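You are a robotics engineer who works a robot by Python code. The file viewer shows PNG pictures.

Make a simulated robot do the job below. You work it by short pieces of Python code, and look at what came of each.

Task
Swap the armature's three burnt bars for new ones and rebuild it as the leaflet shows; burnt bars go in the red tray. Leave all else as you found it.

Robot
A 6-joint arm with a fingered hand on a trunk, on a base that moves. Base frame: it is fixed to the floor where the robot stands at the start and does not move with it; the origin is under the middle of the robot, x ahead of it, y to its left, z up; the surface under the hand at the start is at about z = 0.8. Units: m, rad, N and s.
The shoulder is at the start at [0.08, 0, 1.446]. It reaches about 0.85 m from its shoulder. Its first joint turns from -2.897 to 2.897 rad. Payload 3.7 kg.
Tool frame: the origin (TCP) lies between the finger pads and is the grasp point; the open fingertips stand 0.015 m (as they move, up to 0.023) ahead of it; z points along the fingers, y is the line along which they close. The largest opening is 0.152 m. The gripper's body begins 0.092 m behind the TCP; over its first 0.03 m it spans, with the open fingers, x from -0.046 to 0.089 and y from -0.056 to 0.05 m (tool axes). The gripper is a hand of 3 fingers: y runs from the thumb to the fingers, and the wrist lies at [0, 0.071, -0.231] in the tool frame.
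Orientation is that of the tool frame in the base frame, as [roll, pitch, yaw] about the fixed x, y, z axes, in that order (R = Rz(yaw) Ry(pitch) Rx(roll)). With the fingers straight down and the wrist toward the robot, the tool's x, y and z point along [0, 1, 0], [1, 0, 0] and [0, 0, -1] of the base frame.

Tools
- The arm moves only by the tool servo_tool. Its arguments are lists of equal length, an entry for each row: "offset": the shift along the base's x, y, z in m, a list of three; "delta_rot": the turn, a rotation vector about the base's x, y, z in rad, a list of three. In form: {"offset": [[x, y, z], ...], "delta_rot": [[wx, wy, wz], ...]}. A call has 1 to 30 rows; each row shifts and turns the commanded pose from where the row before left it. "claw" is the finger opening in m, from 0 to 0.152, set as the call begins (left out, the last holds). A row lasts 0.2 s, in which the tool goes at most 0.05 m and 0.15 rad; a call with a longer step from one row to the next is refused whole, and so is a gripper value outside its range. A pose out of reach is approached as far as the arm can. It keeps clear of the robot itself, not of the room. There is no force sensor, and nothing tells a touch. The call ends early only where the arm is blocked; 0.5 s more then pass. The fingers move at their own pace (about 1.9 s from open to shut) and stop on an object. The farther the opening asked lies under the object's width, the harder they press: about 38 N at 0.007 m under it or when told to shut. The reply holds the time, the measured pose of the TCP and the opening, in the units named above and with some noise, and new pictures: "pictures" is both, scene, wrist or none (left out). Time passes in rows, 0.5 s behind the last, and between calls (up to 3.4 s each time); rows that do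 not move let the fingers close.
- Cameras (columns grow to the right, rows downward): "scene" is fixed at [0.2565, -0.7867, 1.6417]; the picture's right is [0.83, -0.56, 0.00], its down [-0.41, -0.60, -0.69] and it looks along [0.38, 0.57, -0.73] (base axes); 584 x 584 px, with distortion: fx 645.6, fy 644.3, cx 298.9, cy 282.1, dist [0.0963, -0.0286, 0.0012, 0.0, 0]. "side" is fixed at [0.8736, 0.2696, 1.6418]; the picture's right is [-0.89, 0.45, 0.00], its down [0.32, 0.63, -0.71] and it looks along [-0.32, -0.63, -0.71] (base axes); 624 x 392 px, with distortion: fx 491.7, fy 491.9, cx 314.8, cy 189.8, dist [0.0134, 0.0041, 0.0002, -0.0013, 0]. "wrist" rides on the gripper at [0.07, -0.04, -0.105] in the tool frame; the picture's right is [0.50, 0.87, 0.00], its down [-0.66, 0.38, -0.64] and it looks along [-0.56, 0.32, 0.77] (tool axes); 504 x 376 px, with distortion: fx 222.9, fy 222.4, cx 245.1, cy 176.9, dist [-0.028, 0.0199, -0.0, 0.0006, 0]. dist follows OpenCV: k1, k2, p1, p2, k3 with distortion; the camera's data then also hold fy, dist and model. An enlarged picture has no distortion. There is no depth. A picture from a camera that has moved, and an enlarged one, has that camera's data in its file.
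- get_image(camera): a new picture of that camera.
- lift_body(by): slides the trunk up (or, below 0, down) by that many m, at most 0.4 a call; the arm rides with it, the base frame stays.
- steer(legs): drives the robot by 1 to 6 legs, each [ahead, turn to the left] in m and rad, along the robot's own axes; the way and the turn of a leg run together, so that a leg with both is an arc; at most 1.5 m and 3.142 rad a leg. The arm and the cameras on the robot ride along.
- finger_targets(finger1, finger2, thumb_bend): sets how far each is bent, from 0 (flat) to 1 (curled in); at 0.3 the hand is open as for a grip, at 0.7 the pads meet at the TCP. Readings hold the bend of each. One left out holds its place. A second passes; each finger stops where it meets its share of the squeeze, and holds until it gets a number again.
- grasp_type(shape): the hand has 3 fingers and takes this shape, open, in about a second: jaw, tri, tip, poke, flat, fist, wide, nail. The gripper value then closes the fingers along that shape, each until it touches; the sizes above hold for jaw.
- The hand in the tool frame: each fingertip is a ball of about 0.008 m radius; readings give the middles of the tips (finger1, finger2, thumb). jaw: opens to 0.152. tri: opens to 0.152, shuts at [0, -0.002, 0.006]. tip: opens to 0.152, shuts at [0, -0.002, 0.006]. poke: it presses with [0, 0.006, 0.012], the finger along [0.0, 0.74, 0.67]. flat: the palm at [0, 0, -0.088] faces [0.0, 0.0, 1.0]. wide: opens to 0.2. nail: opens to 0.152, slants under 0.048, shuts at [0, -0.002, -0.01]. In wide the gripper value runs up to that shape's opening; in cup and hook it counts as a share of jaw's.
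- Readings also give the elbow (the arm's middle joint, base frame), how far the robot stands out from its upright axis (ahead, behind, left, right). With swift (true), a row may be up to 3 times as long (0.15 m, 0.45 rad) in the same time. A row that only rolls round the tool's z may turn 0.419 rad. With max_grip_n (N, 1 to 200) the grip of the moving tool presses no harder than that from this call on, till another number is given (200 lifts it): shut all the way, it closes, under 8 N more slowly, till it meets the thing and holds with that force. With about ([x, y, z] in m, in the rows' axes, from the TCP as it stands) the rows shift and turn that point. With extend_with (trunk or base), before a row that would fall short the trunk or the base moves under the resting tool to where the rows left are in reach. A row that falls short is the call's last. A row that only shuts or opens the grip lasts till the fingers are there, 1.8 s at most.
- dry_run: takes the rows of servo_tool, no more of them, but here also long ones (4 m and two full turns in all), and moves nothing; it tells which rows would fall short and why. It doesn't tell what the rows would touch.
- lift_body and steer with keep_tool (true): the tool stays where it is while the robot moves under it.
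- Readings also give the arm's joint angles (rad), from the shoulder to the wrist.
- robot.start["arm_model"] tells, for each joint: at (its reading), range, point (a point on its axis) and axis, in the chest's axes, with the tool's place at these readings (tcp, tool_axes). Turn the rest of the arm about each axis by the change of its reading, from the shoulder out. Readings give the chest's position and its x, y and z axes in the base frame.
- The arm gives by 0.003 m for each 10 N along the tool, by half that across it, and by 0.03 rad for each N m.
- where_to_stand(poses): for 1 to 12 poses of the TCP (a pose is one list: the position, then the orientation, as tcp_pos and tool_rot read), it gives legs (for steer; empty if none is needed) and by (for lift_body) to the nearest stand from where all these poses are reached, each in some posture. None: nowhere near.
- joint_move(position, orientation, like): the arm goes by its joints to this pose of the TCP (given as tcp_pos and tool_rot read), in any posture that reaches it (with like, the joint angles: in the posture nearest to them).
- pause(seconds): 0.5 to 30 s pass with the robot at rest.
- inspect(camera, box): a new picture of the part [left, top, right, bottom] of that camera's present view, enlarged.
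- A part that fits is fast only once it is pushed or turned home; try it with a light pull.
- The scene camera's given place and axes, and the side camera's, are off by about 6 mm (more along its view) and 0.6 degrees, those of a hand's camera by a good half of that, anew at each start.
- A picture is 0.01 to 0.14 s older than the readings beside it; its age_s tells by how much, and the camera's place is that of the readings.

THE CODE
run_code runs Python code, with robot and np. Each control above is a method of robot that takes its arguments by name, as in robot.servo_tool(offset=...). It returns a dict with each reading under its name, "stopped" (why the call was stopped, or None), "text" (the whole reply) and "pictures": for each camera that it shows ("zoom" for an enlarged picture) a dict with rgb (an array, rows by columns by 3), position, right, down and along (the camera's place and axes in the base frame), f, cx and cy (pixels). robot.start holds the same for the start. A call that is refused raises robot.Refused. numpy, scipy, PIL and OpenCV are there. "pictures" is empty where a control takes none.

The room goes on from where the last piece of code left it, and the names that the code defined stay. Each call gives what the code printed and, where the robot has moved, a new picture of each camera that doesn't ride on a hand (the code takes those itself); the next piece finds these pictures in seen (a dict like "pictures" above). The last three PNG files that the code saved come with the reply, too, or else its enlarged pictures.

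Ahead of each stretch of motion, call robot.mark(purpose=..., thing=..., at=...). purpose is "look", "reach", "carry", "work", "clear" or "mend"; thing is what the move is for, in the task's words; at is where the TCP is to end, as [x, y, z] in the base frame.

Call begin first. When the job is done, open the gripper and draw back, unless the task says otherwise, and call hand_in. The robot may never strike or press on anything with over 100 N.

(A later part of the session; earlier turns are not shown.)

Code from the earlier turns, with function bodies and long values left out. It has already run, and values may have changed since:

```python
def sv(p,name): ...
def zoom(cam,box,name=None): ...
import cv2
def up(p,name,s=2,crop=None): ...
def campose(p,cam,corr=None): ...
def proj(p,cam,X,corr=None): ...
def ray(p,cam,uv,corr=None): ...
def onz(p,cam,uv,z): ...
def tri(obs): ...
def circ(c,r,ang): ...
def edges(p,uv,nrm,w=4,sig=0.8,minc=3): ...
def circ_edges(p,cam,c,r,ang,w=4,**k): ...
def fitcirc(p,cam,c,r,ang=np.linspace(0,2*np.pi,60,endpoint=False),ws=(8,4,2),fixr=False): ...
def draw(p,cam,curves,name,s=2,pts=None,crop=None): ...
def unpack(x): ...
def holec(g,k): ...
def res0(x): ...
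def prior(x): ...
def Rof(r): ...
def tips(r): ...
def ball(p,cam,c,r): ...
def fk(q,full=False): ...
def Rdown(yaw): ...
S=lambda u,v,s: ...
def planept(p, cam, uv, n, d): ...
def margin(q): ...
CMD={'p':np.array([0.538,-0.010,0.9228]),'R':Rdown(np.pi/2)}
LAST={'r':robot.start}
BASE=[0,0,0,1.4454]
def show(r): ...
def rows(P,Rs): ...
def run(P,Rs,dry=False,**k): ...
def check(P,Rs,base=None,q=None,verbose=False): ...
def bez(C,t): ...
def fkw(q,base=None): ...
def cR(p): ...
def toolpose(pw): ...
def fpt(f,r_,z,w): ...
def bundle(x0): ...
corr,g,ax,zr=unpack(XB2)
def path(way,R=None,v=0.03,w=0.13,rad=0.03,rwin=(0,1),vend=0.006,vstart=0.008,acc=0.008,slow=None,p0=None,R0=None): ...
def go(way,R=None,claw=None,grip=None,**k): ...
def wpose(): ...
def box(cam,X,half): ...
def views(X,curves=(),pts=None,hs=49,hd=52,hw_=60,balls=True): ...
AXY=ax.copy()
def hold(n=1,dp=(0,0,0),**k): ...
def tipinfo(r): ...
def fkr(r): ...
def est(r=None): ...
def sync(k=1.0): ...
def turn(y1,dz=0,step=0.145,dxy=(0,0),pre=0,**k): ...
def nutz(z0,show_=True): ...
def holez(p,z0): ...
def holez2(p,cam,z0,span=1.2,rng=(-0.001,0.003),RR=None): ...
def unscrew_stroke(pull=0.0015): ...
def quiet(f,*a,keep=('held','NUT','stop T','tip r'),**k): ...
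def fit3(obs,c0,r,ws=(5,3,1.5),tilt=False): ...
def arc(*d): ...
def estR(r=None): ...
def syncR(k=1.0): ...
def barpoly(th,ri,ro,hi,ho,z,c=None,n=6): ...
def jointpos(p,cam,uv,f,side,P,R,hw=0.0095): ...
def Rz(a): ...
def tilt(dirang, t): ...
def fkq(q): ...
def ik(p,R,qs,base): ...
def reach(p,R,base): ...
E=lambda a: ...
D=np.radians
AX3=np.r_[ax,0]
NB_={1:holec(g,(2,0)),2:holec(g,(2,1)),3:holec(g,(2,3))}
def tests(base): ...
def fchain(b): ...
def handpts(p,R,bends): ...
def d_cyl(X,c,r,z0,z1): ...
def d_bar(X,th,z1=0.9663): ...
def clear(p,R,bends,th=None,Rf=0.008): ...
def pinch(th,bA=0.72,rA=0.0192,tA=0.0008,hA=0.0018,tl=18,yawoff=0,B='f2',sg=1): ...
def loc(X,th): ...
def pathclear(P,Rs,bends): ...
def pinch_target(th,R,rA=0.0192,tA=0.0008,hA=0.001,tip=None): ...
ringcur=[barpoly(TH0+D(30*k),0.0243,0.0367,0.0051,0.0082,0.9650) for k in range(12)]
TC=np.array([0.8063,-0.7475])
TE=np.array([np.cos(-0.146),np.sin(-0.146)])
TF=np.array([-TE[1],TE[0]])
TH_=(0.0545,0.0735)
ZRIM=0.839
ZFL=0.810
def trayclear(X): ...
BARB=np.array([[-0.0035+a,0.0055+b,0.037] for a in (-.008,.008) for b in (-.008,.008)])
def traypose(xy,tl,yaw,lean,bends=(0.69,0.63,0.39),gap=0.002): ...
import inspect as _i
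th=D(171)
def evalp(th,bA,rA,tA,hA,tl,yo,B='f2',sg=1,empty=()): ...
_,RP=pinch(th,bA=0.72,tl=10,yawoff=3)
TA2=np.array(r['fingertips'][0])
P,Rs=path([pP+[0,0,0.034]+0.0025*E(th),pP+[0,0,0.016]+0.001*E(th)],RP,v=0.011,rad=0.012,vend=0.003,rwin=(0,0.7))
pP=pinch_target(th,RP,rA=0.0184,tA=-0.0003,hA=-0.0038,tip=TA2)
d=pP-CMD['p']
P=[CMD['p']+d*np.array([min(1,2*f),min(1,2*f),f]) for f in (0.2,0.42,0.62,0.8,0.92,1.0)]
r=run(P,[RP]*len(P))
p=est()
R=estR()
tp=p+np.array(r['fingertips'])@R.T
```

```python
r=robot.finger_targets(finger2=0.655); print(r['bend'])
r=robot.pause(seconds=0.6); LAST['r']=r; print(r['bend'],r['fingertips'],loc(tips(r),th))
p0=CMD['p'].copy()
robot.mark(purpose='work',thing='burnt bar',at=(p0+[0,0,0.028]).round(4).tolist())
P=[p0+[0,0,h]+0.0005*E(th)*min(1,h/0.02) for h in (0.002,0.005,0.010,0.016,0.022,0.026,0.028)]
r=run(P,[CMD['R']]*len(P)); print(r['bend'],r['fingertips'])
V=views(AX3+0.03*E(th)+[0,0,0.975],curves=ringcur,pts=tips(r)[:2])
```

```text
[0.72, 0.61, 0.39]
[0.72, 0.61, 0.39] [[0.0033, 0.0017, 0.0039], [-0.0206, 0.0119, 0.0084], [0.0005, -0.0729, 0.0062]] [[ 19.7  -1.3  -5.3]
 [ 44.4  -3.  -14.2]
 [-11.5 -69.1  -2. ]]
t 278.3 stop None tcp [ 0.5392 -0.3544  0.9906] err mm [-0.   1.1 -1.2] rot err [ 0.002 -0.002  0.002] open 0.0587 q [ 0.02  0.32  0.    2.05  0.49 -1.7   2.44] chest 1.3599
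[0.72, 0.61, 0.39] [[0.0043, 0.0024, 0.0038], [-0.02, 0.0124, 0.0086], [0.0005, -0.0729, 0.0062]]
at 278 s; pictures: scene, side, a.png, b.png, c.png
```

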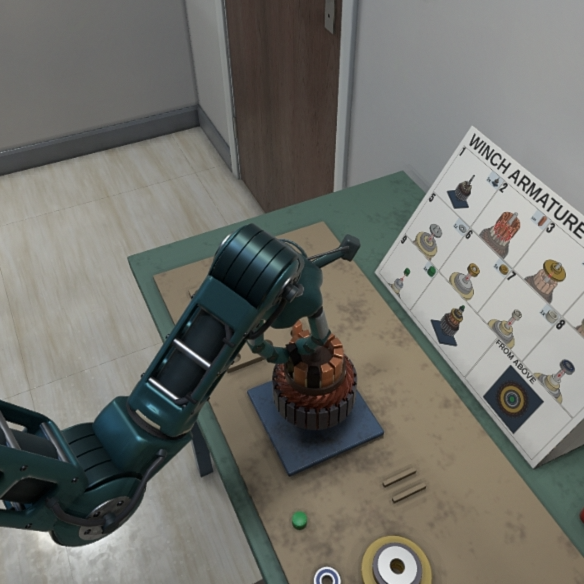

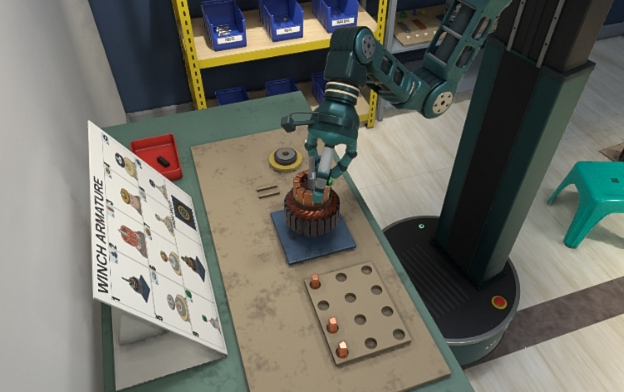

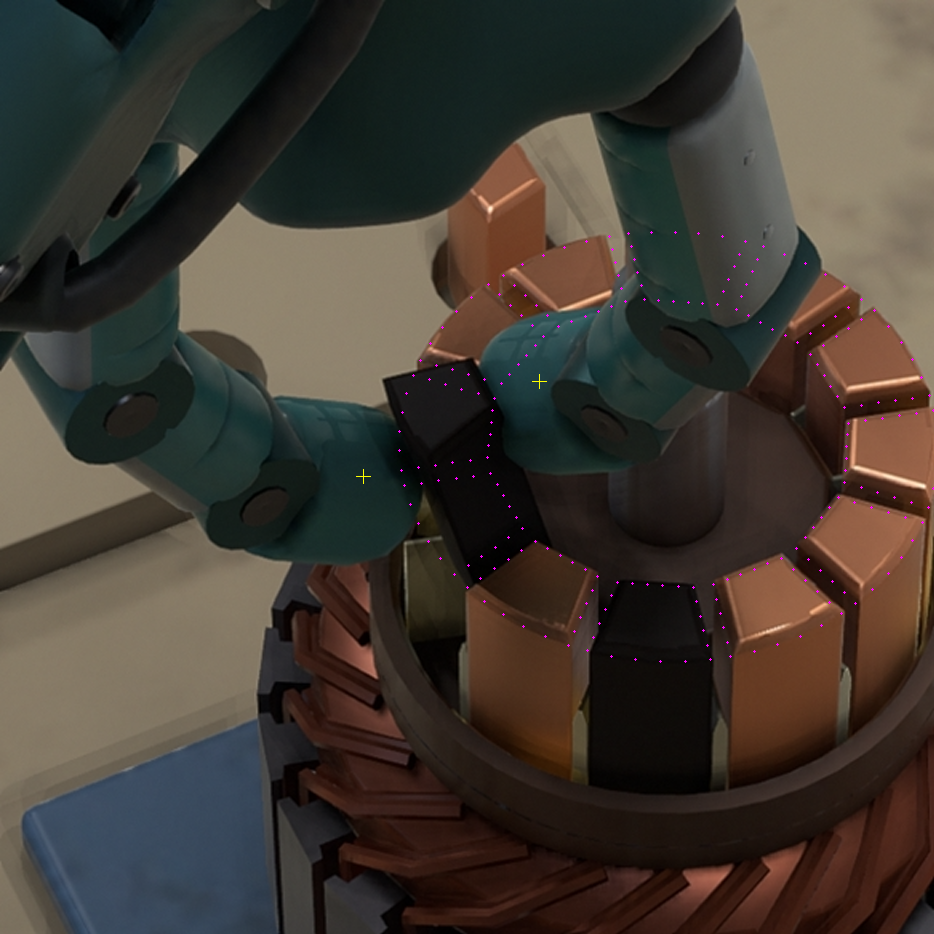

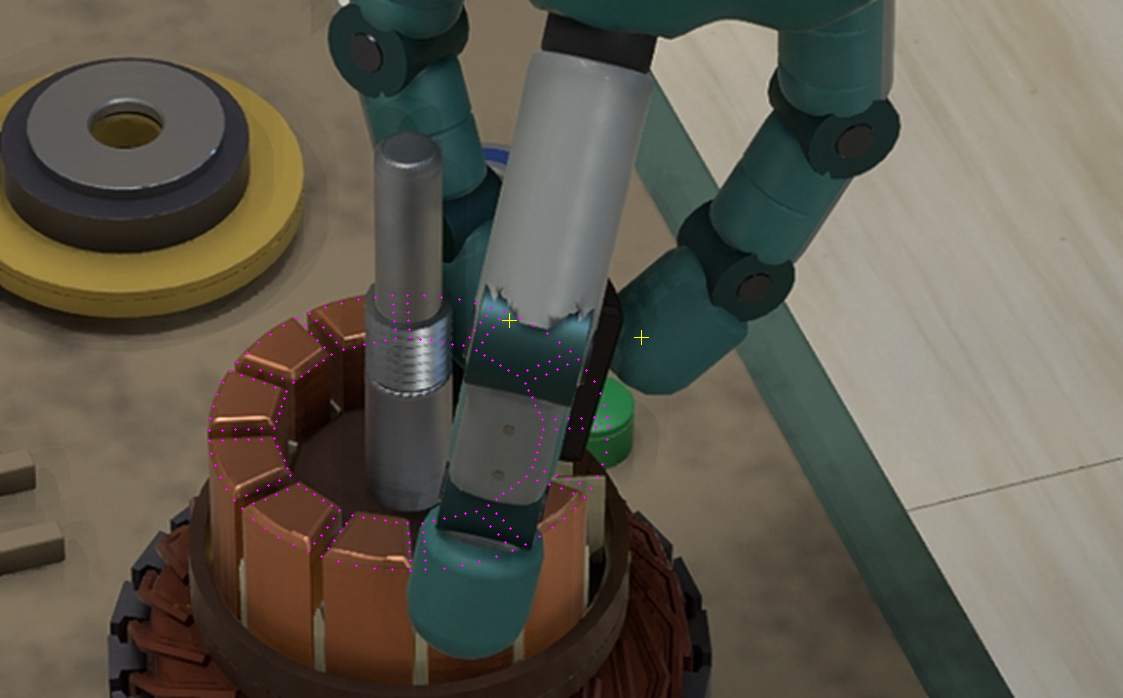

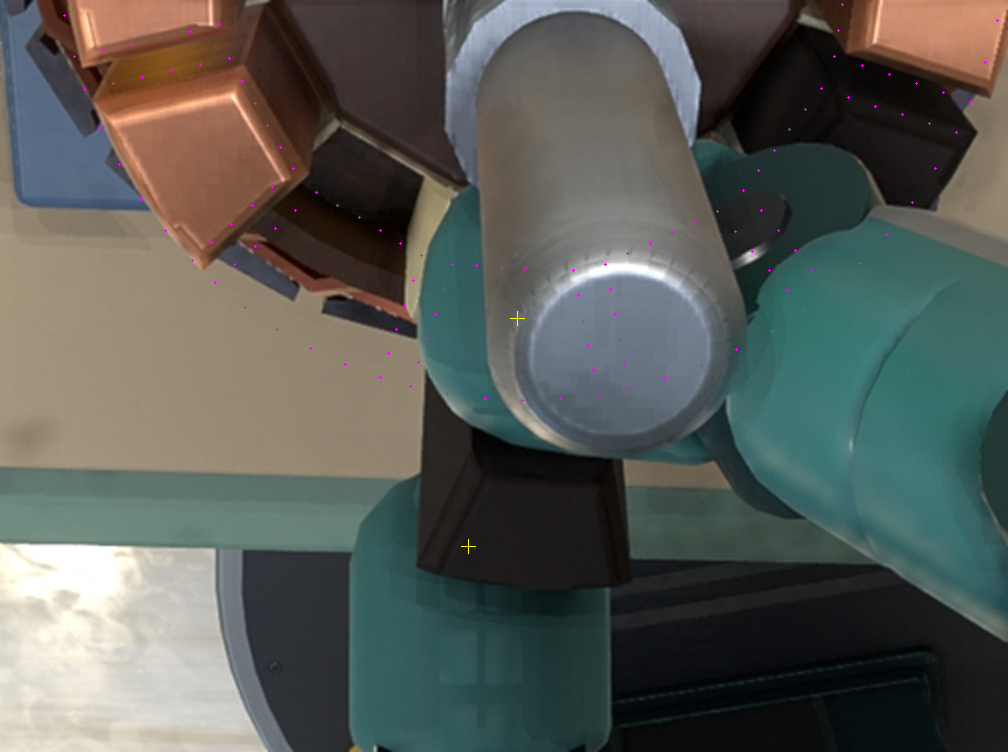

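```python
z=zoom('side',[115,125,205,182],'b.png')
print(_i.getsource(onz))
for uv in ((292,216),(314,209),(352,263),(376,254)):
    X=onz(z,'side',uv,0.822); print(X, ((X[:2]-TC)@TE).round(4), ((X[:2]-TC)@TF).round(4))
print(TC,TE,TF,TH_,ZRIM,ZFL)
BARB1=BARB.copy()
BARB=np.array([[-0.0115,-0.001,0.034],[-0.0115,0.015,0.034],[0.003,-0.001,0.031],[0.003,0.015,0.031]])
for xy in ((0.797,-0.765),(0.81,-0.77),(0.815,-0.755),(0.80,-0.775),(0.815,-0.74)):
    for tl in (30,35):
        p,R,c=traypose(xy,tl,-95,155,bends=(0.72,0.61,0.39)); b=p+BARB.mean(0)@R.T
        print(xy,tl,p.round(4),c,'bottom uv',((b[:2]-TC)@TE).round(3),((b[:2]-TC)@TF).round(3),[round(float(reach(p,R,BASE[:3]+[h])[0]),2) for h in (1.12,1.14,1.16,1.18)])
```

```text
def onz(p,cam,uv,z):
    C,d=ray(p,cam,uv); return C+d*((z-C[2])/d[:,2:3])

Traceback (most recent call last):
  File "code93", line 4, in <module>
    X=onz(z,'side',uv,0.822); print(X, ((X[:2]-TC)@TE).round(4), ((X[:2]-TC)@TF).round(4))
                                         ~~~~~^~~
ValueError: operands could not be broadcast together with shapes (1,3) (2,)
at 278 s; pictures: b.png
```

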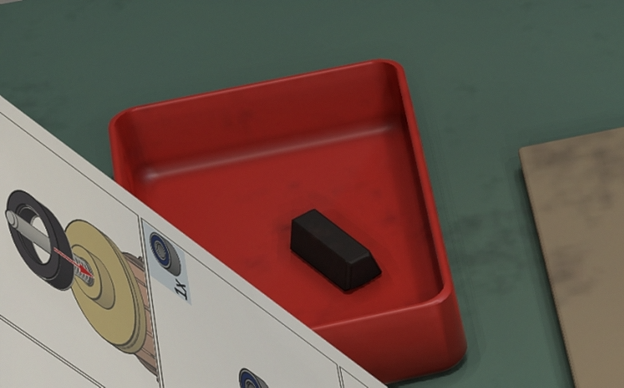

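```python
B1=[]
for uv in ((292,216),(314,209),(370,254),(348,262)):
    X=onz(z,'side',uv,0.822)[0]; B1.append(X); print(X, ((X[:2]-TC)@TE).round(4), ((X[:2]-TC)@TF).round(4))
print(TC,TE,TF,TH_,ZRIM,ZFL)
BARB1=BARB.copy()
BARB=np.array([[-0.0115,-0.001,0.034],[-0.0115,0.015,0.034],[0.003,-0.001,0.031],[0.003,0.015,0.031]])
for xy in ((0.797,-0.765),(0.81,-0.77),(0.815,-0.755),(0.80,-0.775),(0.815,-0.74)):
    for tl in (30,35):
        p,R,c=traypose(xy,tl,-95,155,bends=(0.72,0.61,0.39)); b=p+BARB.mean(0)@R.T
        print(xy,tl,p.round(4),c,'bottom uv',((b[:2]-TC)@TE).round(3),((b[:2]-TC)@TF).round(3),[round(float(reach(p,R,BASE[:3]+[h])[0]),2) for h in (1.12,1.14,1.16,1.18)])
```

```text
[ 0.8011 -0.7554  0.822 ] -0.004 -0.0086
[ 0.7928 -0.7557  0.822 ] -0.0122 -0.0101
[ 0.7809 -0.7213  0.822 ] -0.029 0.0222
[ 0.7892 -0.7206  0.822 ] -0.0208 0.0242
[ 0.8063 -0.7475] [ 0.9894 -0.1455] [0.1455 0.9894] (0.0545, 0.0735) 0.839 0.81
(0.797, -0.765) 30 [ 0.797  -0.765   0.8505] [24.3  7.5 28. ] bottom uv 0.003 -0.02 [0.06, -0.06, -1.02, -1.01]
(0.797, -0.765) 35 [ 0.797  -0.765   0.8502] [22.6  4.7 32.7] bottom uv 0.005 -0.021 [0.25, 0.18, 0.09, -0.09]
(0.81, -0.77) 30 [ 0.81   -0.77    0.8505] [25.1 17.6 30.7] bottom uv 0.016 -0.023 [-1.02, -1.15, -1.02, -1.23]
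(0.81, -0.77) 35 [ 0.81   -0.77    0.8502] [24.6 13.9 34.4] bottom uv 0.019 -0.024 [-0.03, -1.05, -1.15, -1.18]
(0.815, -0.755) 30 [ 0.815  -0.755   0.8505] [31.3 19.6 31.8] bottom uv 0.019 -0.007 [-1.02, -1.16, -1.02, -1.14]
(0.815, -0.755) 35 [ 0.815  -0.755   0.8502] [31.  15.8 35.2] bottom uv 0.022 -0.008 [0.05, -0.11, -1.02, -1.16]
(0.8, -0.775) 30 [ 0.8    -0.775   0.8505] [20.  10.7 28.4] bottom uv 0.007 -0.029 [-1.01, -1.04, -1.16, -1.08]
(0.8, -0.775) 35 [ 0.8    -0.775   0.8502] [19.4  7.7 32.8] bottom uv 0.01 -0.03 [0.13, 0.03, -1.02, -1.15]
(0.815, -0.74) 30 [ 0.815  -0.74    0.8505] [33.4 13.6 30.9] bottom uv 0.017 0.008 [-0.1, -1.0, -1.01, -1.03]
(0.815, -0.74) 35 [ 0.815  -0.74    0.8502] [32.4 11.3 34.5] bottom uv 0.02 0.007 [0.18, 0.1, -0.04, -1.07]
at 278 s; pictures: none, as the robot has not moved
```

```python
pT,RT,c=traypose((0.812,-0.745),35,-95,155,bends=(0.72,0.61,0.39)); print(pT,c,reach(pT,RT,BASE[:3]+[1.14]))
def barclear(P,Rs,pts):
    w=1e9
    for p,R in zip(P,Rs):
        X=p+pts@R.T; w=min(w,d_cyl(X,ax,0.008,0.9,0.997).min(),d_cyl(X,ax,0.006,0.9,1.031).min())
    return round(w*1e3,1)
p0=CMD['p'].copy()
way=[p0+[0,0,0.02]+0.002*E(th),[0.520,-0.36,1.062],[0.56,-0.54,1.075],pT+[0,0,0.22]]
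for rw in ((0.12,0.9),(0.12,0.75),(0.2,1)):
    P,Rs=path(way,RT,v=0.035,rad=[0.01,0.035,0.1],rwin=rw,vstart=0.005,acc=0.005,slow=(0.02,0.008,0,1)); check(P,Rs); pathclear(P,Rs,(0.72,0.61,0.39)); print(barclear(P,Rs,BARB))
for p,R in zip(P[:10],Rs): print(p.round(4),loc(p+BARB.mean(0)@R.T,th))
```

```text
[ 0.812  -0.745   0.8502] [30.8 12.8 34. ] (np.float64(0.11004867432571158), array([ 0.5433,  1.0933,  0.    ,  0.56  ,  0.5962, -0.4456,  2.3132]))
rows 23 min margin 0.056 joint 6 row 6, max err 0.0000, min elbow 0.55 end q [ 0.54  1.09  0.    0.55  0.6  -0.44  2.31]
{'f1 shaft': 2.8, 'f1 ring': 20.9, 'f2 shaft': 31.3, 'f2 ring': 16.4, 'th shaft': 29.6, 'th ring': 34.0, 'palm': -103.3}
6.7
rows 23 min margin 0.062 joint 6 row 5, max err 0.0000, min elbow 0.55 end q [ 0.54  1.09  0.    0.55  0.6  -0.44  2.31]
{'f1 shaft': 2.8, 'f1 ring': 20.9, 'f2 shaft': 31.3, 'f2 ring': 16.4, 'th shaft': 29.8, 'th ring': 34.1, 'palm': -103.3}
6.7
rows 23 min margin 0.027 joint 6 row 6, max err 0.0000, min elbow 0.55 end q [ 0.54  1.09  0.    0.55  0.6  -0.44  2.31]
{'f1 shaft': 2.8, 'f1 ring': 20.9, 'f2 shaft': 31.3, 'f2 ring': 16.4, 'th shaft': 28.7, 'th ring': 34.0, 'palm': -103.3}
6.7
[ 0.5385 -0.3554  0.9987] [[24.1  0.6  0.5]]
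[ 0.5376 -0.3554  1.0066] [[25.   0.7  8.3]]
[ 0.536  -0.3556  1.0146] [[26.5  1.2 16.4]]
[ 0.5323 -0.3566  1.0261] [[30.   2.7 27.9]]
[ 0.527  -0.3585  1.0421] [[35.   5.5 43.8]]
[ 0.5241 -0.3714  1.0585] [[35.8 18.6 60.3]]
[ 0.5282 -0.3968  1.0647] [[27.8 43.  66.4]]
[ 0.535  -0.4275  1.0669] [[16.  72.1 68.6]]
[ 0.5428 -0.4609  1.0693] [[  2.5 103.5  70.9]]
[ 0.5538 -0.4935  1.0713] [[-14.3 133.4  72.9]]
at 278 s; pictures: none, as the robot has not moved
```

```python
way=[p0+[0,0,0.02]+0.002*E(th),[0.524,-0.362,1.055],[0.565,-0.54,1.072],pT+[0,0,0.22]]
robot.mark(purpose='carry',thing='burnt bar',at=pT.round(4).tolist())
P,Rs=path(way,RT,v=0.035,rad=[0.01,0.035,0.1],rwin=(0.08,0.8),vstart=0.005,acc=0.005,slow=(0.02,0.008,0,1)); check(P,Rs); pathclear(P,Rs,(0.72,0.61,0.39)); print(barclear(P,Rs,BARB))
r=run(P,Rs); BASE[3]=r['chest position'][2]; print(r['bend'],r['fingertips'])
W=robot.get_image(camera='wrist')['pictures']['wrist']; sv(W,'c.png')
z=zoom('scene',[267,303,365,401],'a.png')
```

```text
rows 23 min margin 0.100 joint 6 row 5, max err 0.0000, min elbow 0.55 end q [ 0.54  1.09  0.    0.55  0.6  -0.44  2.31]
{'f1 shaft': 2.8, 'f1 ring': 20.7, 'f2 shaft': 31.3, 'f2 ring': 16.3, 'th shaft': 25.5, 'th ring': 34.0, 'palm': -103.3}
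6.7
t 283.5 stop None tcp [ 0.8134 -0.7447  1.0684] err mm [ 1.4  0.3 -1.8] rot err [-0.003 -0.003  0.005] open 0.0587 q [ 0.54  1.09  0.    0.56  0.61 -0.44  2.29] chest 1.3599
[0.72, 0.61, 0.39] [[0.0043, 0.0024, 0.0038], [-0.02, 0.0124, 0.0086], [0.0005, -0.0729, 0.0062]]
at 284 s; pictures: scene, side, c.png, a.png
```

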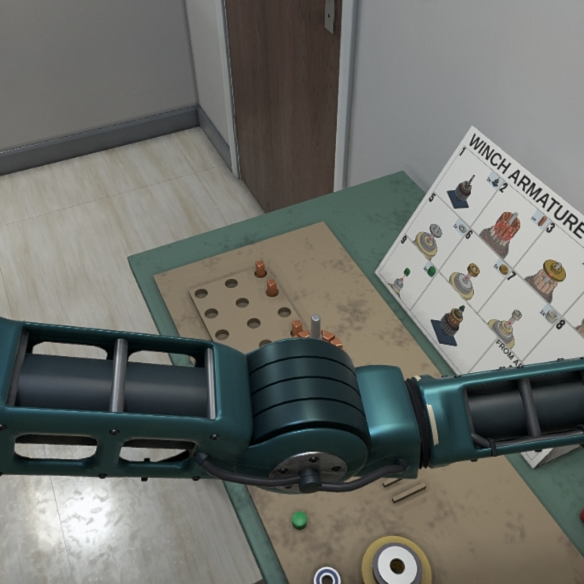

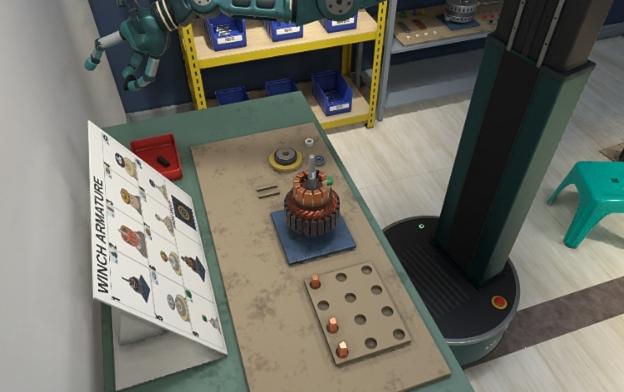

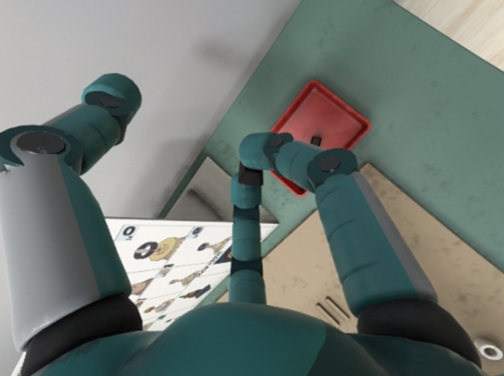

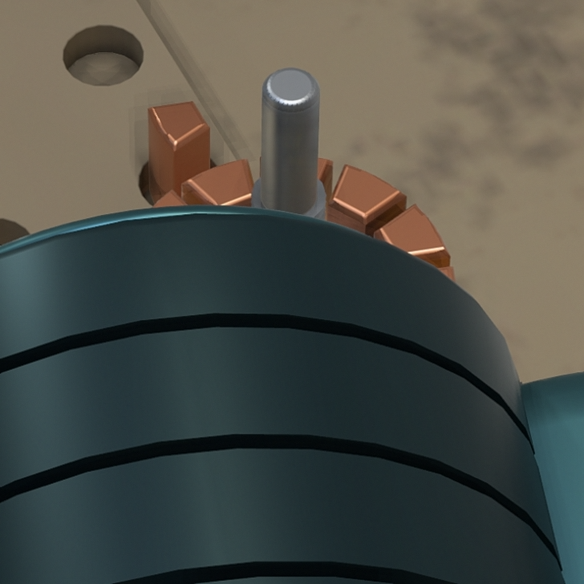

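```python
p=est(); R=estR(); Bw=p+BARB@R.T
z=zoom('side',box('side',p+[0,0,-0.01],26))
draw(z,'side',[],'b.png',1.5,pts=Bw); print(Bw, p)
```

```text
[[ 0.8332 -0.7413  1.0395]
 [ 0.8197 -0.7412  1.0308]
 [ 0.8296 -0.7547  1.0448]
 [ 0.8162 -0.7545  1.0362]] [ 0.813  -0.7443  1.069 ]
at 284 s; pictures: b.png
```

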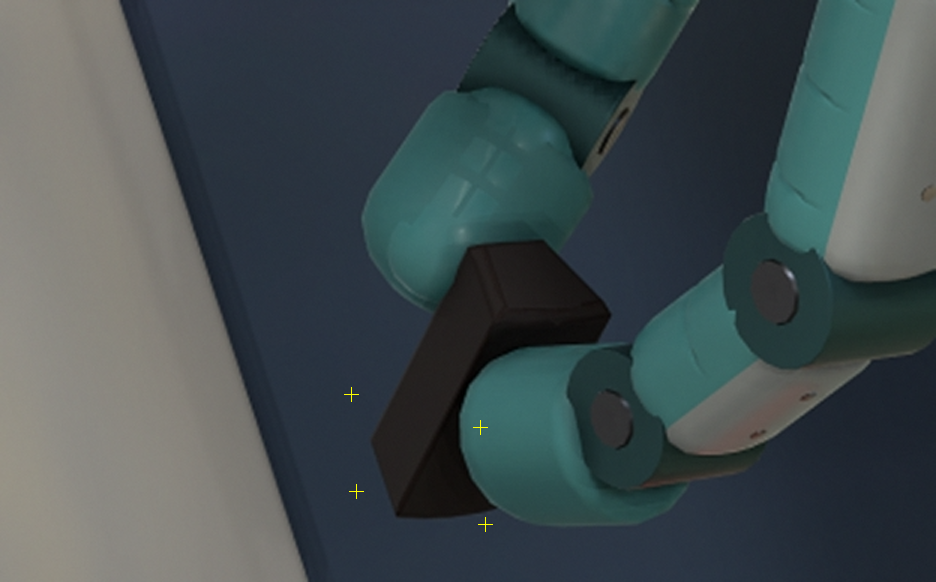

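```python
B1=np.array(B1); pl=p-[0,0,0.2165]
for b in (0.61,0.585,0.56):
    X=handpts(pl,R,(0.72,b,0.39))[1]
    dd=np.array([-cv2.pointPolygonTest((B1[:,:2]*1e3).astype(np.float32),(float(x[0]*1e3),float(x[1]*1e3)),True) for x in X])
    print(b,X[-1].round(4),np.hypot(np.maximum(dd,0),np.maximum(X[:,2]-0.8225,0)*1e3).min()-8,trayclear(X).min()*1e3-8)
r=robot.lift_body(by=-0.2165)
CMD['p']=CMD['p']+[0,0,r['chest position'][2]-BASE[3]]; BASE[3]=r['chest position'][2]; show(r); print(r['bend'])
z=zoom('side',[125,130,195,175],'a.png')
```

```text
0.61 [ 0.8083 -0.7239  0.8362] 13.517350762969507 16.762300224643717
0.585 [ 0.8068 -0.7197  0.834 ] 12.085277095374082 14.889803445636627
0.56 [ 0.8054 -0.7157  0.8319] 11.140840420083471 13.0142483587437
t 286.6 stop None tcp [ 0.8113 -0.7444  0.8516] err mm [-0.7  0.6 -1.9] rot err [-0.003 -0.003  0.005] open 0.0587 q [ 0.54  1.09  0.    0.56  0.61 -0.44  2.29] chest 1.1432
[0.72, 0.61, 0.39]
at 287 s; pictures: scene, side, a.png
```

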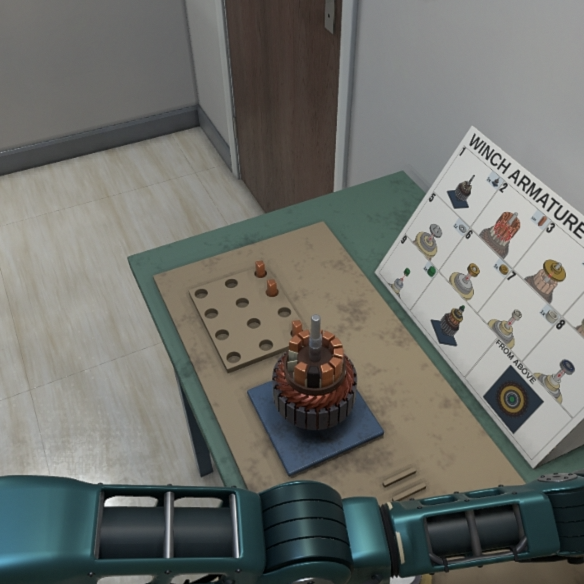

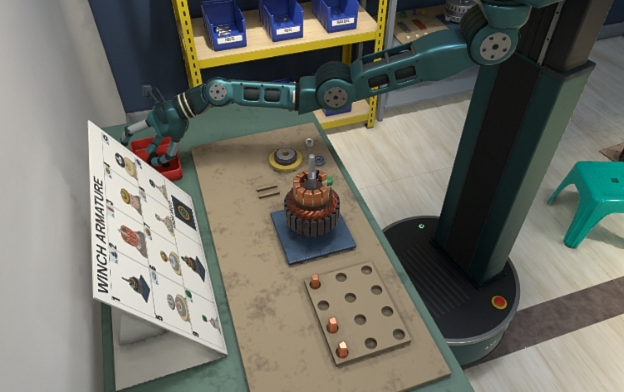

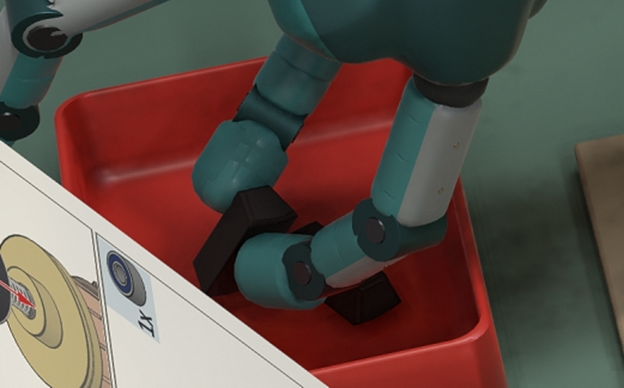

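```python
def reachn(p,R,h,side=1,base=None):
    base=(BASE[:3] if base is None else base)+[h]
    qs=np.array([0,0.4,0,1.6,0.5*side,-1.5,2.4*side],float); qs[0]=-(np.arctan2(p[1]-base[1],p[0]-base[0])-base[2]); q,e=ik(p,R,qs,base)
    q[6]=(q[6]+np.pi)%(2*np.pi)-np.pi; q[4]=(q[4]+np.pi)%(2*np.pi)-np.pi
    m,j=margin(q); m=min(m,q[3]-0.4)
    return (round(float(m),2),int(j)+1,round(float(q[6]),2)) if e<1e-4 else 'x'
t3=D(231)
for tl in (6,10,14):
  for yo in (0,3):
    p_,R_=pinch(t3,bA=0.72,rA=0.0183,tA=0,hA=-0.0038,tl=tl,yawoff=yo)
    print('ext231',tl,yo,[[reachn(p_+[0,0,dz],R_,h) for dz in (0,0.04,0.07)] for h in (1.42,1.478)])
for a in (141,171,231):
    p_=AX3+0.0305*E(D(a))+[0,0,0.98]; R_=Rdown(D(a+150))
    print('ins',a,[[reachn(p_+[0,0,dz],R_,h) for dz in (0,0.04,0.07)] for h in (1.36,1.42,1.478)])
for k in (1,2,3):
    p_=np.r_[NB_[k][:2],0.853]; R_=Rdown(D(321.7))
    print('rack',k,p_,[[reachn(p_+[0,0,dz],R_,h) for dz in (0,0.05)] for h in (1.24,1.28,1.32,1.36,1.40)])
```

```text
ext231 6 0 [[(-0.05, 6, 1.45), (-0.13, 6, 1.56), (-0.19, 6, 1.65)], [(0.1, 6, 1.29), (-0.0, 6, 1.4), (-0.07, 6, 1.48)]]
ext231 6 3 [[(-0.07, 6, 1.4), (-0.16, 6, 1.52), (-0.22, 6, 1.61)], [(0.07, 6, 1.24), (-0.03, 6, 1.35), (-0.1, 6, 1.44)]]
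ext231 10 0 [[(-0.03, 6, 1.41), (-0.11, 6, 1.53), (-0.17, 6, 1.62)], [(0.11, 6, 1.25), (0.01, 6, 1.36), (-0.06, 6, 1.45)]]
ext231 10 3 [[(-0.06, 6, 1.37), (-0.14, 6, 1.49), (-0.2, 6, 1.58)], [(0.08, 6, 1.2), (-0.02, 6, 1.31), (-0.08, 6, 1.4)]]
ext231 14 0 [[(-0.01, 6, 1.37), (-0.09, 6, 1.49), (-0.14, 6, 1.59)], [(0.12, 6, 1.2), (0.03, 6, 1.32), (-0.03, 6, 1.41)]]
ext231 14 3 [[(-0.04, 6, 1.33), (-0.12, 6, 1.45), (-0.17, 6, 1.55)], [(0.1, 6, 1.15), (0.0, 6, 1.27), (-0.06, 6, 1.36)]]
ins 141 [[(0.0, 7, 3.0), (-0.01, 7, 3.02), (-0.03, 7, 3.03)], [(0.03, 7, 2.97), (0.01, 7, 2.99), (-0.0, 7, 3.0)], [(0.06, 7, 2.94), (0.04, 7, 2.96), (0.03, 7, 2.98)]]
ins 171 [[(0.22, 6, 2.55), (0.11, 6, 2.62), (0.02, 6, 2.67)], [(0.4, 6, 2.45), (0.28, 6, 2.51), (0.19, 6, 2.57)], [(0.58, 6, 2.35), (0.46, 6, 2.42), (0.36, 6, 2.47)]]
ins 231 [[(-0.26, 6, 1.69), (-0.33, 6, 1.82), (-0.37, 6, 1.91)], [(-0.13, 6, 1.52), (-0.22, 6, 1.63), (-0.28, 6, 1.72)], [(0.02, 6, 1.37), (-0.08, 6, 1.47), (-0.16, 6, 1.56)]]
rack 1 [ 0.6422 -0.0815  0.853 ] [[(0.28, 7, 2.73), (0.23, 7, 2.77)], [(0.1, 7, 2.66), (0.27, 7, 2.74)], ['x', (0.17, 7, 2.68)], ['x', 'x'], ['x', 'x']]
rack 2 [ 0.635 -0.131  0.853] [[(0.3, 7, 2.7), (0.26, 7, 2.74)], [(0.34, 7, 2.66), (0.29, 7, 2.71)], [(0.34, 7, 2.6), (0.33, 7, 2.67)], [(-0.02, 4, 2.47), (0.39, 7, 2.62)], ['x', (0.12, 7, 2.52)]]
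rack 3 [ 0.6204 -0.23    0.853 ] [[(0.39, 7, 2.61), (0.34, 7, 2.66)], [(0.44, 7, 2.56), (0.38, 7, 2.62)], [(0.49, 7, 2.51), (0.43, 7, 2.57)], [(0.56, 7, 2.44), (0.48, 7, 2.52)], [(0.42, 7, 2.35), (0.54, 7, 2.46)]]
at 287 s; pictures: none, as the robot has not moved
```

```python
def yawrange(p,base,h,mm=0.03):
    ok=[]
    q=None
    for y in range(-100,200,4):
        R_=Rdown(D(y)); b=list(base)+[h]
        qs=np.array([0,0.4,0,1.6,0.5,-1.5,2.4],float) if q is None else q
        q2,e=ik(p,R_,qs,b)
        if e<1e-4: q=q2
        if e<1e-4 and margin(q2)[0]>mm and q2[3]>0.42: ok.append(y)
    segs=[]; 
    for y in ok:
        if segs and y-segs[-1][1]==4: segs[-1][1]=y
        else: segs.append([y,y])
    return segs
for back in (0,0.04,0.08,0.12,0.16,0.2):
    b=[BASE[0]-back*np.cos(BASE[2]),BASE[1]-back*np.sin(BASE[2]),BASE[2]]
    print(back,[(h,yawrange(np.r_[AXY[:2],1.0],b,h)) for h in (1.36,1.42,1.478)])
for tl in (8,12):
  for yo in (-3,-6,-9):
    p_,R_=pinch(t3,bA=0.72,rA=0.0183,tA=0,hA=-0.0038,tl=tl,yawoff=yo,sg=-1)
    _,_,sh,ot,best=evalp(t3,0.72,0.0183,0,-0.0038,tl,yo,sg=-1)
    print('ext231 thumb',tl,yo,[reachn(p_+[0,0,dz],R_,1.478) for dz in (0,0.04,0.07)],round(sh,1),round(ot,1),best)
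```

```text
0 [(1.36, [[-68, -12]]), (1.42, [[-68, 4], [192, 196]]), (1.478, [[-72, 20], [176, 196]])]
0.04 [(1.36, [[-68, -4]]), (1.42, [[-72, 12], [184, 196]]), (1.478, [[-72, 56], [140, 196]])]
0.08 [(1.36, [[-68, 12], [184, 196]]), (1.42, [[-72, 36], [160, 196]]), (1.478, [[-72, 16], [180, 196]])]
0.12 [(1.36, [[-72, 16], [180, 196]]), (1.42, [[-72, 0]]), (1.478, [[-72, -16]])]
0.16 [(1.36, [[-72, -16]]), (1.42, [[-72, -32]]), (1.478, [[-76, -60]])]
0.2 [(1.36, [[-72, -60]]), (1.42, []), (1.478, [])]
ext231 thumb 8 -3 [(0.13, 6, 1.3), (0.03, 6, 1.41), (-0.04, 6, 1.49)] 0.4 0.2 (np.float64(0.6200000000000001), array([43.6,  2.1, -9.3]))
ext231 thumb 8 -6 [(0.16, 6, 1.34), (0.06, 6, 1.45), (-0.01, 6, 1.54)] -0.1 0.4 (np.float64(0.6200000000000001), array([43.7,  0.8, -9.3]))
ext231 thumb 8 -9 [(0.18, 6, 1.39), (0.09, 6, 1.5), (0.02, 6, 1.58)] -0.6 0.7 (np.float64(0.6200000000000001), array([43.7, -0.6, -9.3]))
ext231 thumb 12 -3 [(0.14, 6, 1.25), (0.05, 6, 1.37), (-0.02, 6, 1.46)] 0.9 -0.1 (np.float64(0.6200000000000001), array([ 43.2,   2.1, -11. ]))
ext231 thumb 12 -6 [(0.17, 6, 1.3), (0.08, 6, 1.41), (0.01, 6, 1.5)] 0.4 0.2 (np.float64(0.6200000000000001), array([ 43.3,   0.8, -11. ]))
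ext231 thumb 12 -9 [(0.2, 6, 1.34), (0.1, 6, 1.46), (0.04, 6, 1.54)] -0.1 0.4 (np.float64(0.6200000000000001), array([ 43.3,  -0.6, -11. ]))
at 287 s; pictures: none, as the robot has not moved
```

```python
p=est(); R=estR()
for b in (0.6,0.5,0.39):
    print(b,round(trayclear(handpts(p,R,(b,0.565,0.39))[0]).min()*1e3-8,1))
for b in (0.45,0.55,0.65,0.72):
    print('th',b,round(trayclear(handpts(p,R,(0.5,0.565,b))[2]).min()*1e3-8,1))
```

```text
0.6 27.3
0.5 20.7
0.39 3.8
th 0.45 31.0
th 0.55 22.8
th 0.65 24.9
th 0.72 33.7
at 287 s; pictures: none, as the robot has not moved
```

```python
robot.mark(purpose='clear',thing='burnt bar',at=[0.812,-0.745,1.187])
r=robot.finger_targets(finger1=0.42,finger2=0.565,thumb_bend=0.72); print(r['bend'])
z=zoom('side',[125,130,195,175],'a.png')
r=robot.lift_body(by=1.478-BASE[3]); print(r['text'][-300:])
CMD['p']=CMD['p']+[0,0,r['chest position'][2]-BASE[3]]; BASE[3]=r['chest position'][2]; show(r); print(r['bend'],r['fingertips'])
z=zoom('side',[115,125,205,182],'b.png')
z=zoom('side',[262,140,366,206],'c.png')
```

```text
[0.63, 0.56, 0.59]
3]
elbow: [0.3966, -0.5722, 1.3535]
trunk travel left (down, up): [-0.839, 0.001]
robot x, y, heading: [0.0314, -0.4367, 0.08]
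stands out: [0.784, 0.268, 0.304, 0.438]
chest position: [0.0306, -0.4358, 1.4796]
chest axes: [[0.9966, 0.0826, 0.0001], [-0.0826, 0.9966, 0.0001], [-0.0001, -0.0001, 1.0]]
t 292.4 stop None tcp [ 0.8127 -0.7439  1.186 ] err mm [ 0.7  1.1 -3.9] rot err [-0.005 -0.003  0.004] open 0.0488 q [ 0.54  1.09  0.    0.56  0.62 -0.44  2.28] chest 1.4796
[0.42, 0.56, 0.72] [[0.0538, 0.0309, 0.006], [-0.0303, 0.0171, 0.0052], [-0.0001, -0.0043, 0.0035]]
at 292 s; pictures: scene, side, a.png, b.png, c.png
```

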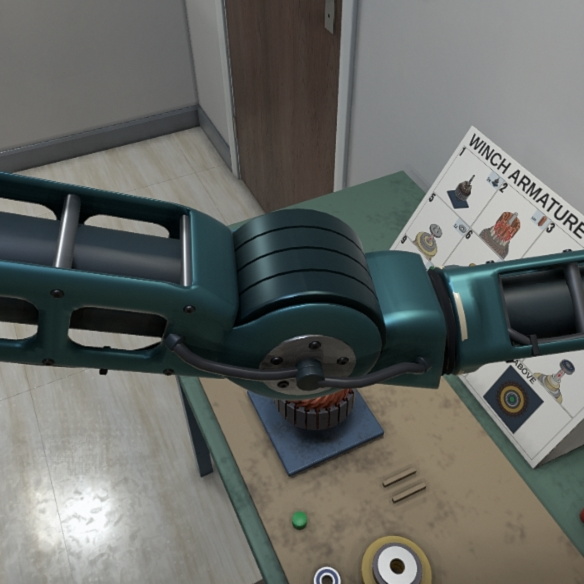

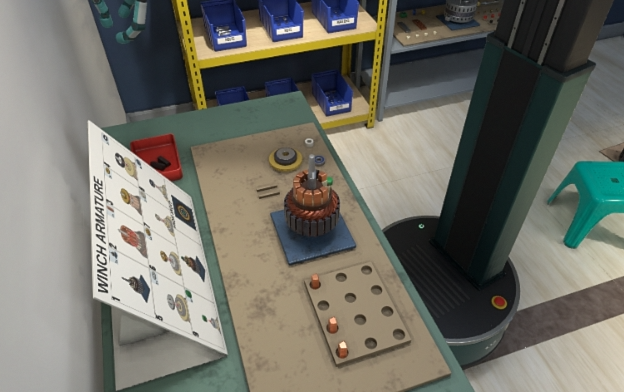

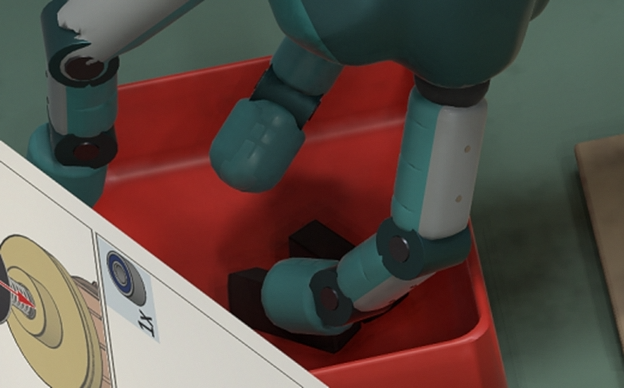

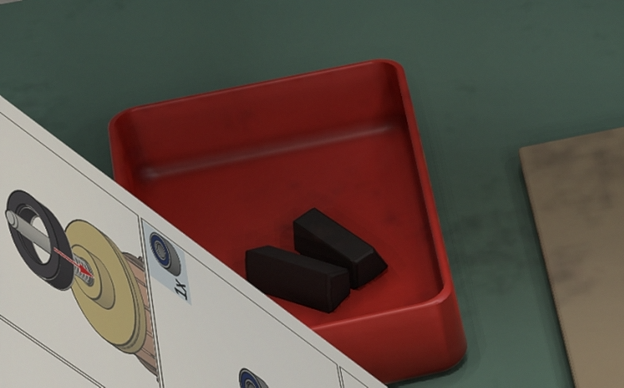

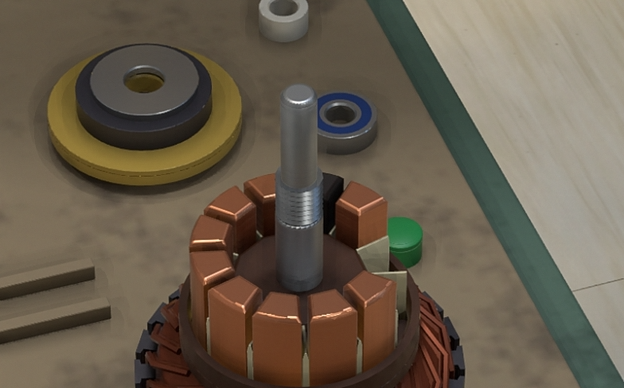

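```python
sync(0.7); syncR(0.7)
th=D(231); TA3=np.array(r['fingertips'][2]); BN=(0.42,0.565,0.72)
_,RP=pinch(th,bA=0.72,tl=12,yawoff=-5,sg=-1)
pP=pinch_target(th,RP,rA=0.0184,tA=0.0,hA=-0.0038,tip=TA3); print(pP,clear(pP,RP,BN,th))
way=[[0.58,-0.53,1.06],pP+0.022*E(th)+[0,0,0.036],pP+0.0012*E(th)+[0,0,0.0175]]
for rw in ((0,0.9),(0.1,0.95)):
    P,Rs=path(way,RP,v=0.04,rad=[0.12,0.02],rwin=rw,vend=0.003,acc=0.006); check(P,Rs); pathclear(P,Rs,BN)
for p,R in list(zip(P,Rs))[-9:]: print(p.round(4),loc(p+R@TA3,th),{k:float(v) for k,v in clear(p,R,BN).items() if k in('th shaft','th ring','f1 shaft','f2 ring','f1 ring')})
```

```text
sync mm [-0.   0.5 -2.6]
syncR [-0.0025 -0.0009  0.0039]
[ 0.5498 -0.3816  0.9641] {'f1 shaft': np.float64(39.7), 'f1 bar': np.float64(54.1), 'f1 others': np.float64(15.4), 'f2 shaft': np.float64(37.9), 'f2 bar': np.float64(9.2), 'f2 others': np.float64(13.4), 'th shaft': np.float64(0.5), 'th bar': np.float64(-2.1), 'th others': np.float64(0.2), 'palm': np.float64(27.1)}
rows 22 min margin -0.011 joint 6 row 17, max err 0.0000, min elbow 0.68 end q [ 0.22  0.41  0.    1.36  0.86 -1.89  1.32]
{'f1 shaft': 43.7, 'f1 ring': 19.3, 'f2 shaft': 39.1, 'f2 ring': 10.3, 'th shaft': 1.6, 'th ring': 3.9, 'palm': -2.9}
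rows 22 min margin 0.034 joint 6 row 18, max err 0.0000, min elbow 0.70 end q [ 0.22  0.41  0.    1.36  0.86 -1.89  1.32]
{'f1 shaft': 43.7, 'f1 ring': 19.3, 'f2 shaft': 39.1, 'f2 ring': 10.3, 'th shaft': 1.6, 'th ring': 3.9, 'palm': -5.7}
[ 0.5883 -0.523   1.0588] [[102.3 121.2  91.5]] {'f1 shaft': 205.0, 'f1 ring': 194.0, 'f2 ring': 141.8, 'th shaft': 135.7, 'th ring': 143.2}
[ 0.5758 -0.5031  1.0486] [[95.  98.4 81.2]] {'f1 shaft': 177.3, 'f1 ring': 166.9, 'f2 ring': 124.0, 'th shaft': 110.9, 'th ring': 119.6}
[ 0.5644 -0.4806  1.0376] [[85.  74.8 70. ]] {'f1 shaft': 146.9, 'f1 ring': 135.6, 'f2 ring': 104.2, 'th shaft': 84.9, 'th ring': 94.4}
[ 0.5545 -0.454   1.0254] [[70.9 49.9 57.6]] {'f1 shaft': 113.3, 'f1 ring': 100.5, 'f2 ring': 81.0, 'th shaft': 57.0, 'th ring': 66.9}
[ 0.5459 -0.4283  1.0136] [[56.8 26.6 45.7]] {'f1 shaft': 81.7, 'f1 ring': 67.9, 'f2 ring': 59.0, 'th shaft': 34.4, 'th ring': 43.0}
[ 0.5398 -0.4077  1.0037] [[44.8  8.7 35.8]] {'f1 shaft': 56.8, 'f1 ring': 43.4, 'f2 ring': 42.0, 'th shaft': 23.6, 'th ring': 27.1}
[ 0.5415 -0.3935  0.9934] [[32.9  1.1 25.4]] {'f1 shaft': 45.4, 'f1 ring': 28.1, 'f2 ring': 26.4, 'th shaft': 13.9, 'th ring': 15.6}
[ 0.5463 -0.386   0.9856] [[24.   0.  17.6]] {'f1 shaft': 43.7, 'f1 ring': 21.5, 'f2 ring': 15.4, 'th shaft': 5.6, 'th ring': 7.8}
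[ 0.549  -0.3825  0.9816] [[19.6 -0.  13.7]] {'f1 shaft': 43.8, 'f1 ring': 19.3, 'f2 ring': 10.3, 'th shaft': 1.6, 'th ring': 3.9}
at 292 s; pictures: none, as the robot has not moved
```

```python
way=[[0.58,-0.53,1.055],pP+0.022*E(th)+[0,0,0.034],pP+0.0035*E(th)+[0,0,0.0185]]
robot.mark(purpose='reach',thing='burnt bar',at=pP.round(4).tolist())
P,Rs=path(way,RP,v=0.04,rad=[0.12,0.02],rwin=(0.12,0.975),vend=0.003,acc=0.006); check(P,Rs); pathclear(P,Rs,BN)
r=run(P,Rs); BASE[3]=r['chest position'][2]
p=est(); R=estR(); tp=p+np.array(r['fingertips'])@R.T; print(loc(tp,th),r['bend'],r['fingertips'])
print('est err',((p-CMD['p'])*1e3).round(1))
V=views(AX3+0.025*E(th)+[0,0,0.97],curves=ringcur,pts=tp[1:])
```

```text
rows 22 min margin 0.053 joint 6 row 18, max err 0.0000, min elbow 0.70 end q [ 0.22  0.41  0.    1.37  0.86 -1.89  1.33]
{'f1 shaft': 43.7, 'f1 ring': 19.7, 'f2 shaft': 41.4, 'f2 ring': 12.7, 'th shaft': 3.7, 'th ring': 4.9, 'palm': -5.8}
t 297.1 stop None tcp [ 0.5479 -0.3827  0.9813] err mm [ 0.3  1.6 -1.3] rot err [-0.008  0.    -0.   ] open 0.0489 q [ 0.22  0.41  0.    1.37  0.85 -1.89  1.33] chest 1.4792
[[-2.9 58.8 16.4]
 [56.9 -0.7  4.6]
 [21.  -0.9 13.7]] [0.42, 0.56, 0.72] [[0.0538, 0.0309, 0.006], [-0.0303, 0.0171, 0.0052], [-0.0001, -0.0043, 0.0035]]
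est err [-0.2  1.3 -0.9]
at 297 s; pictures: scene, side, a.png, b.png, c.png
```

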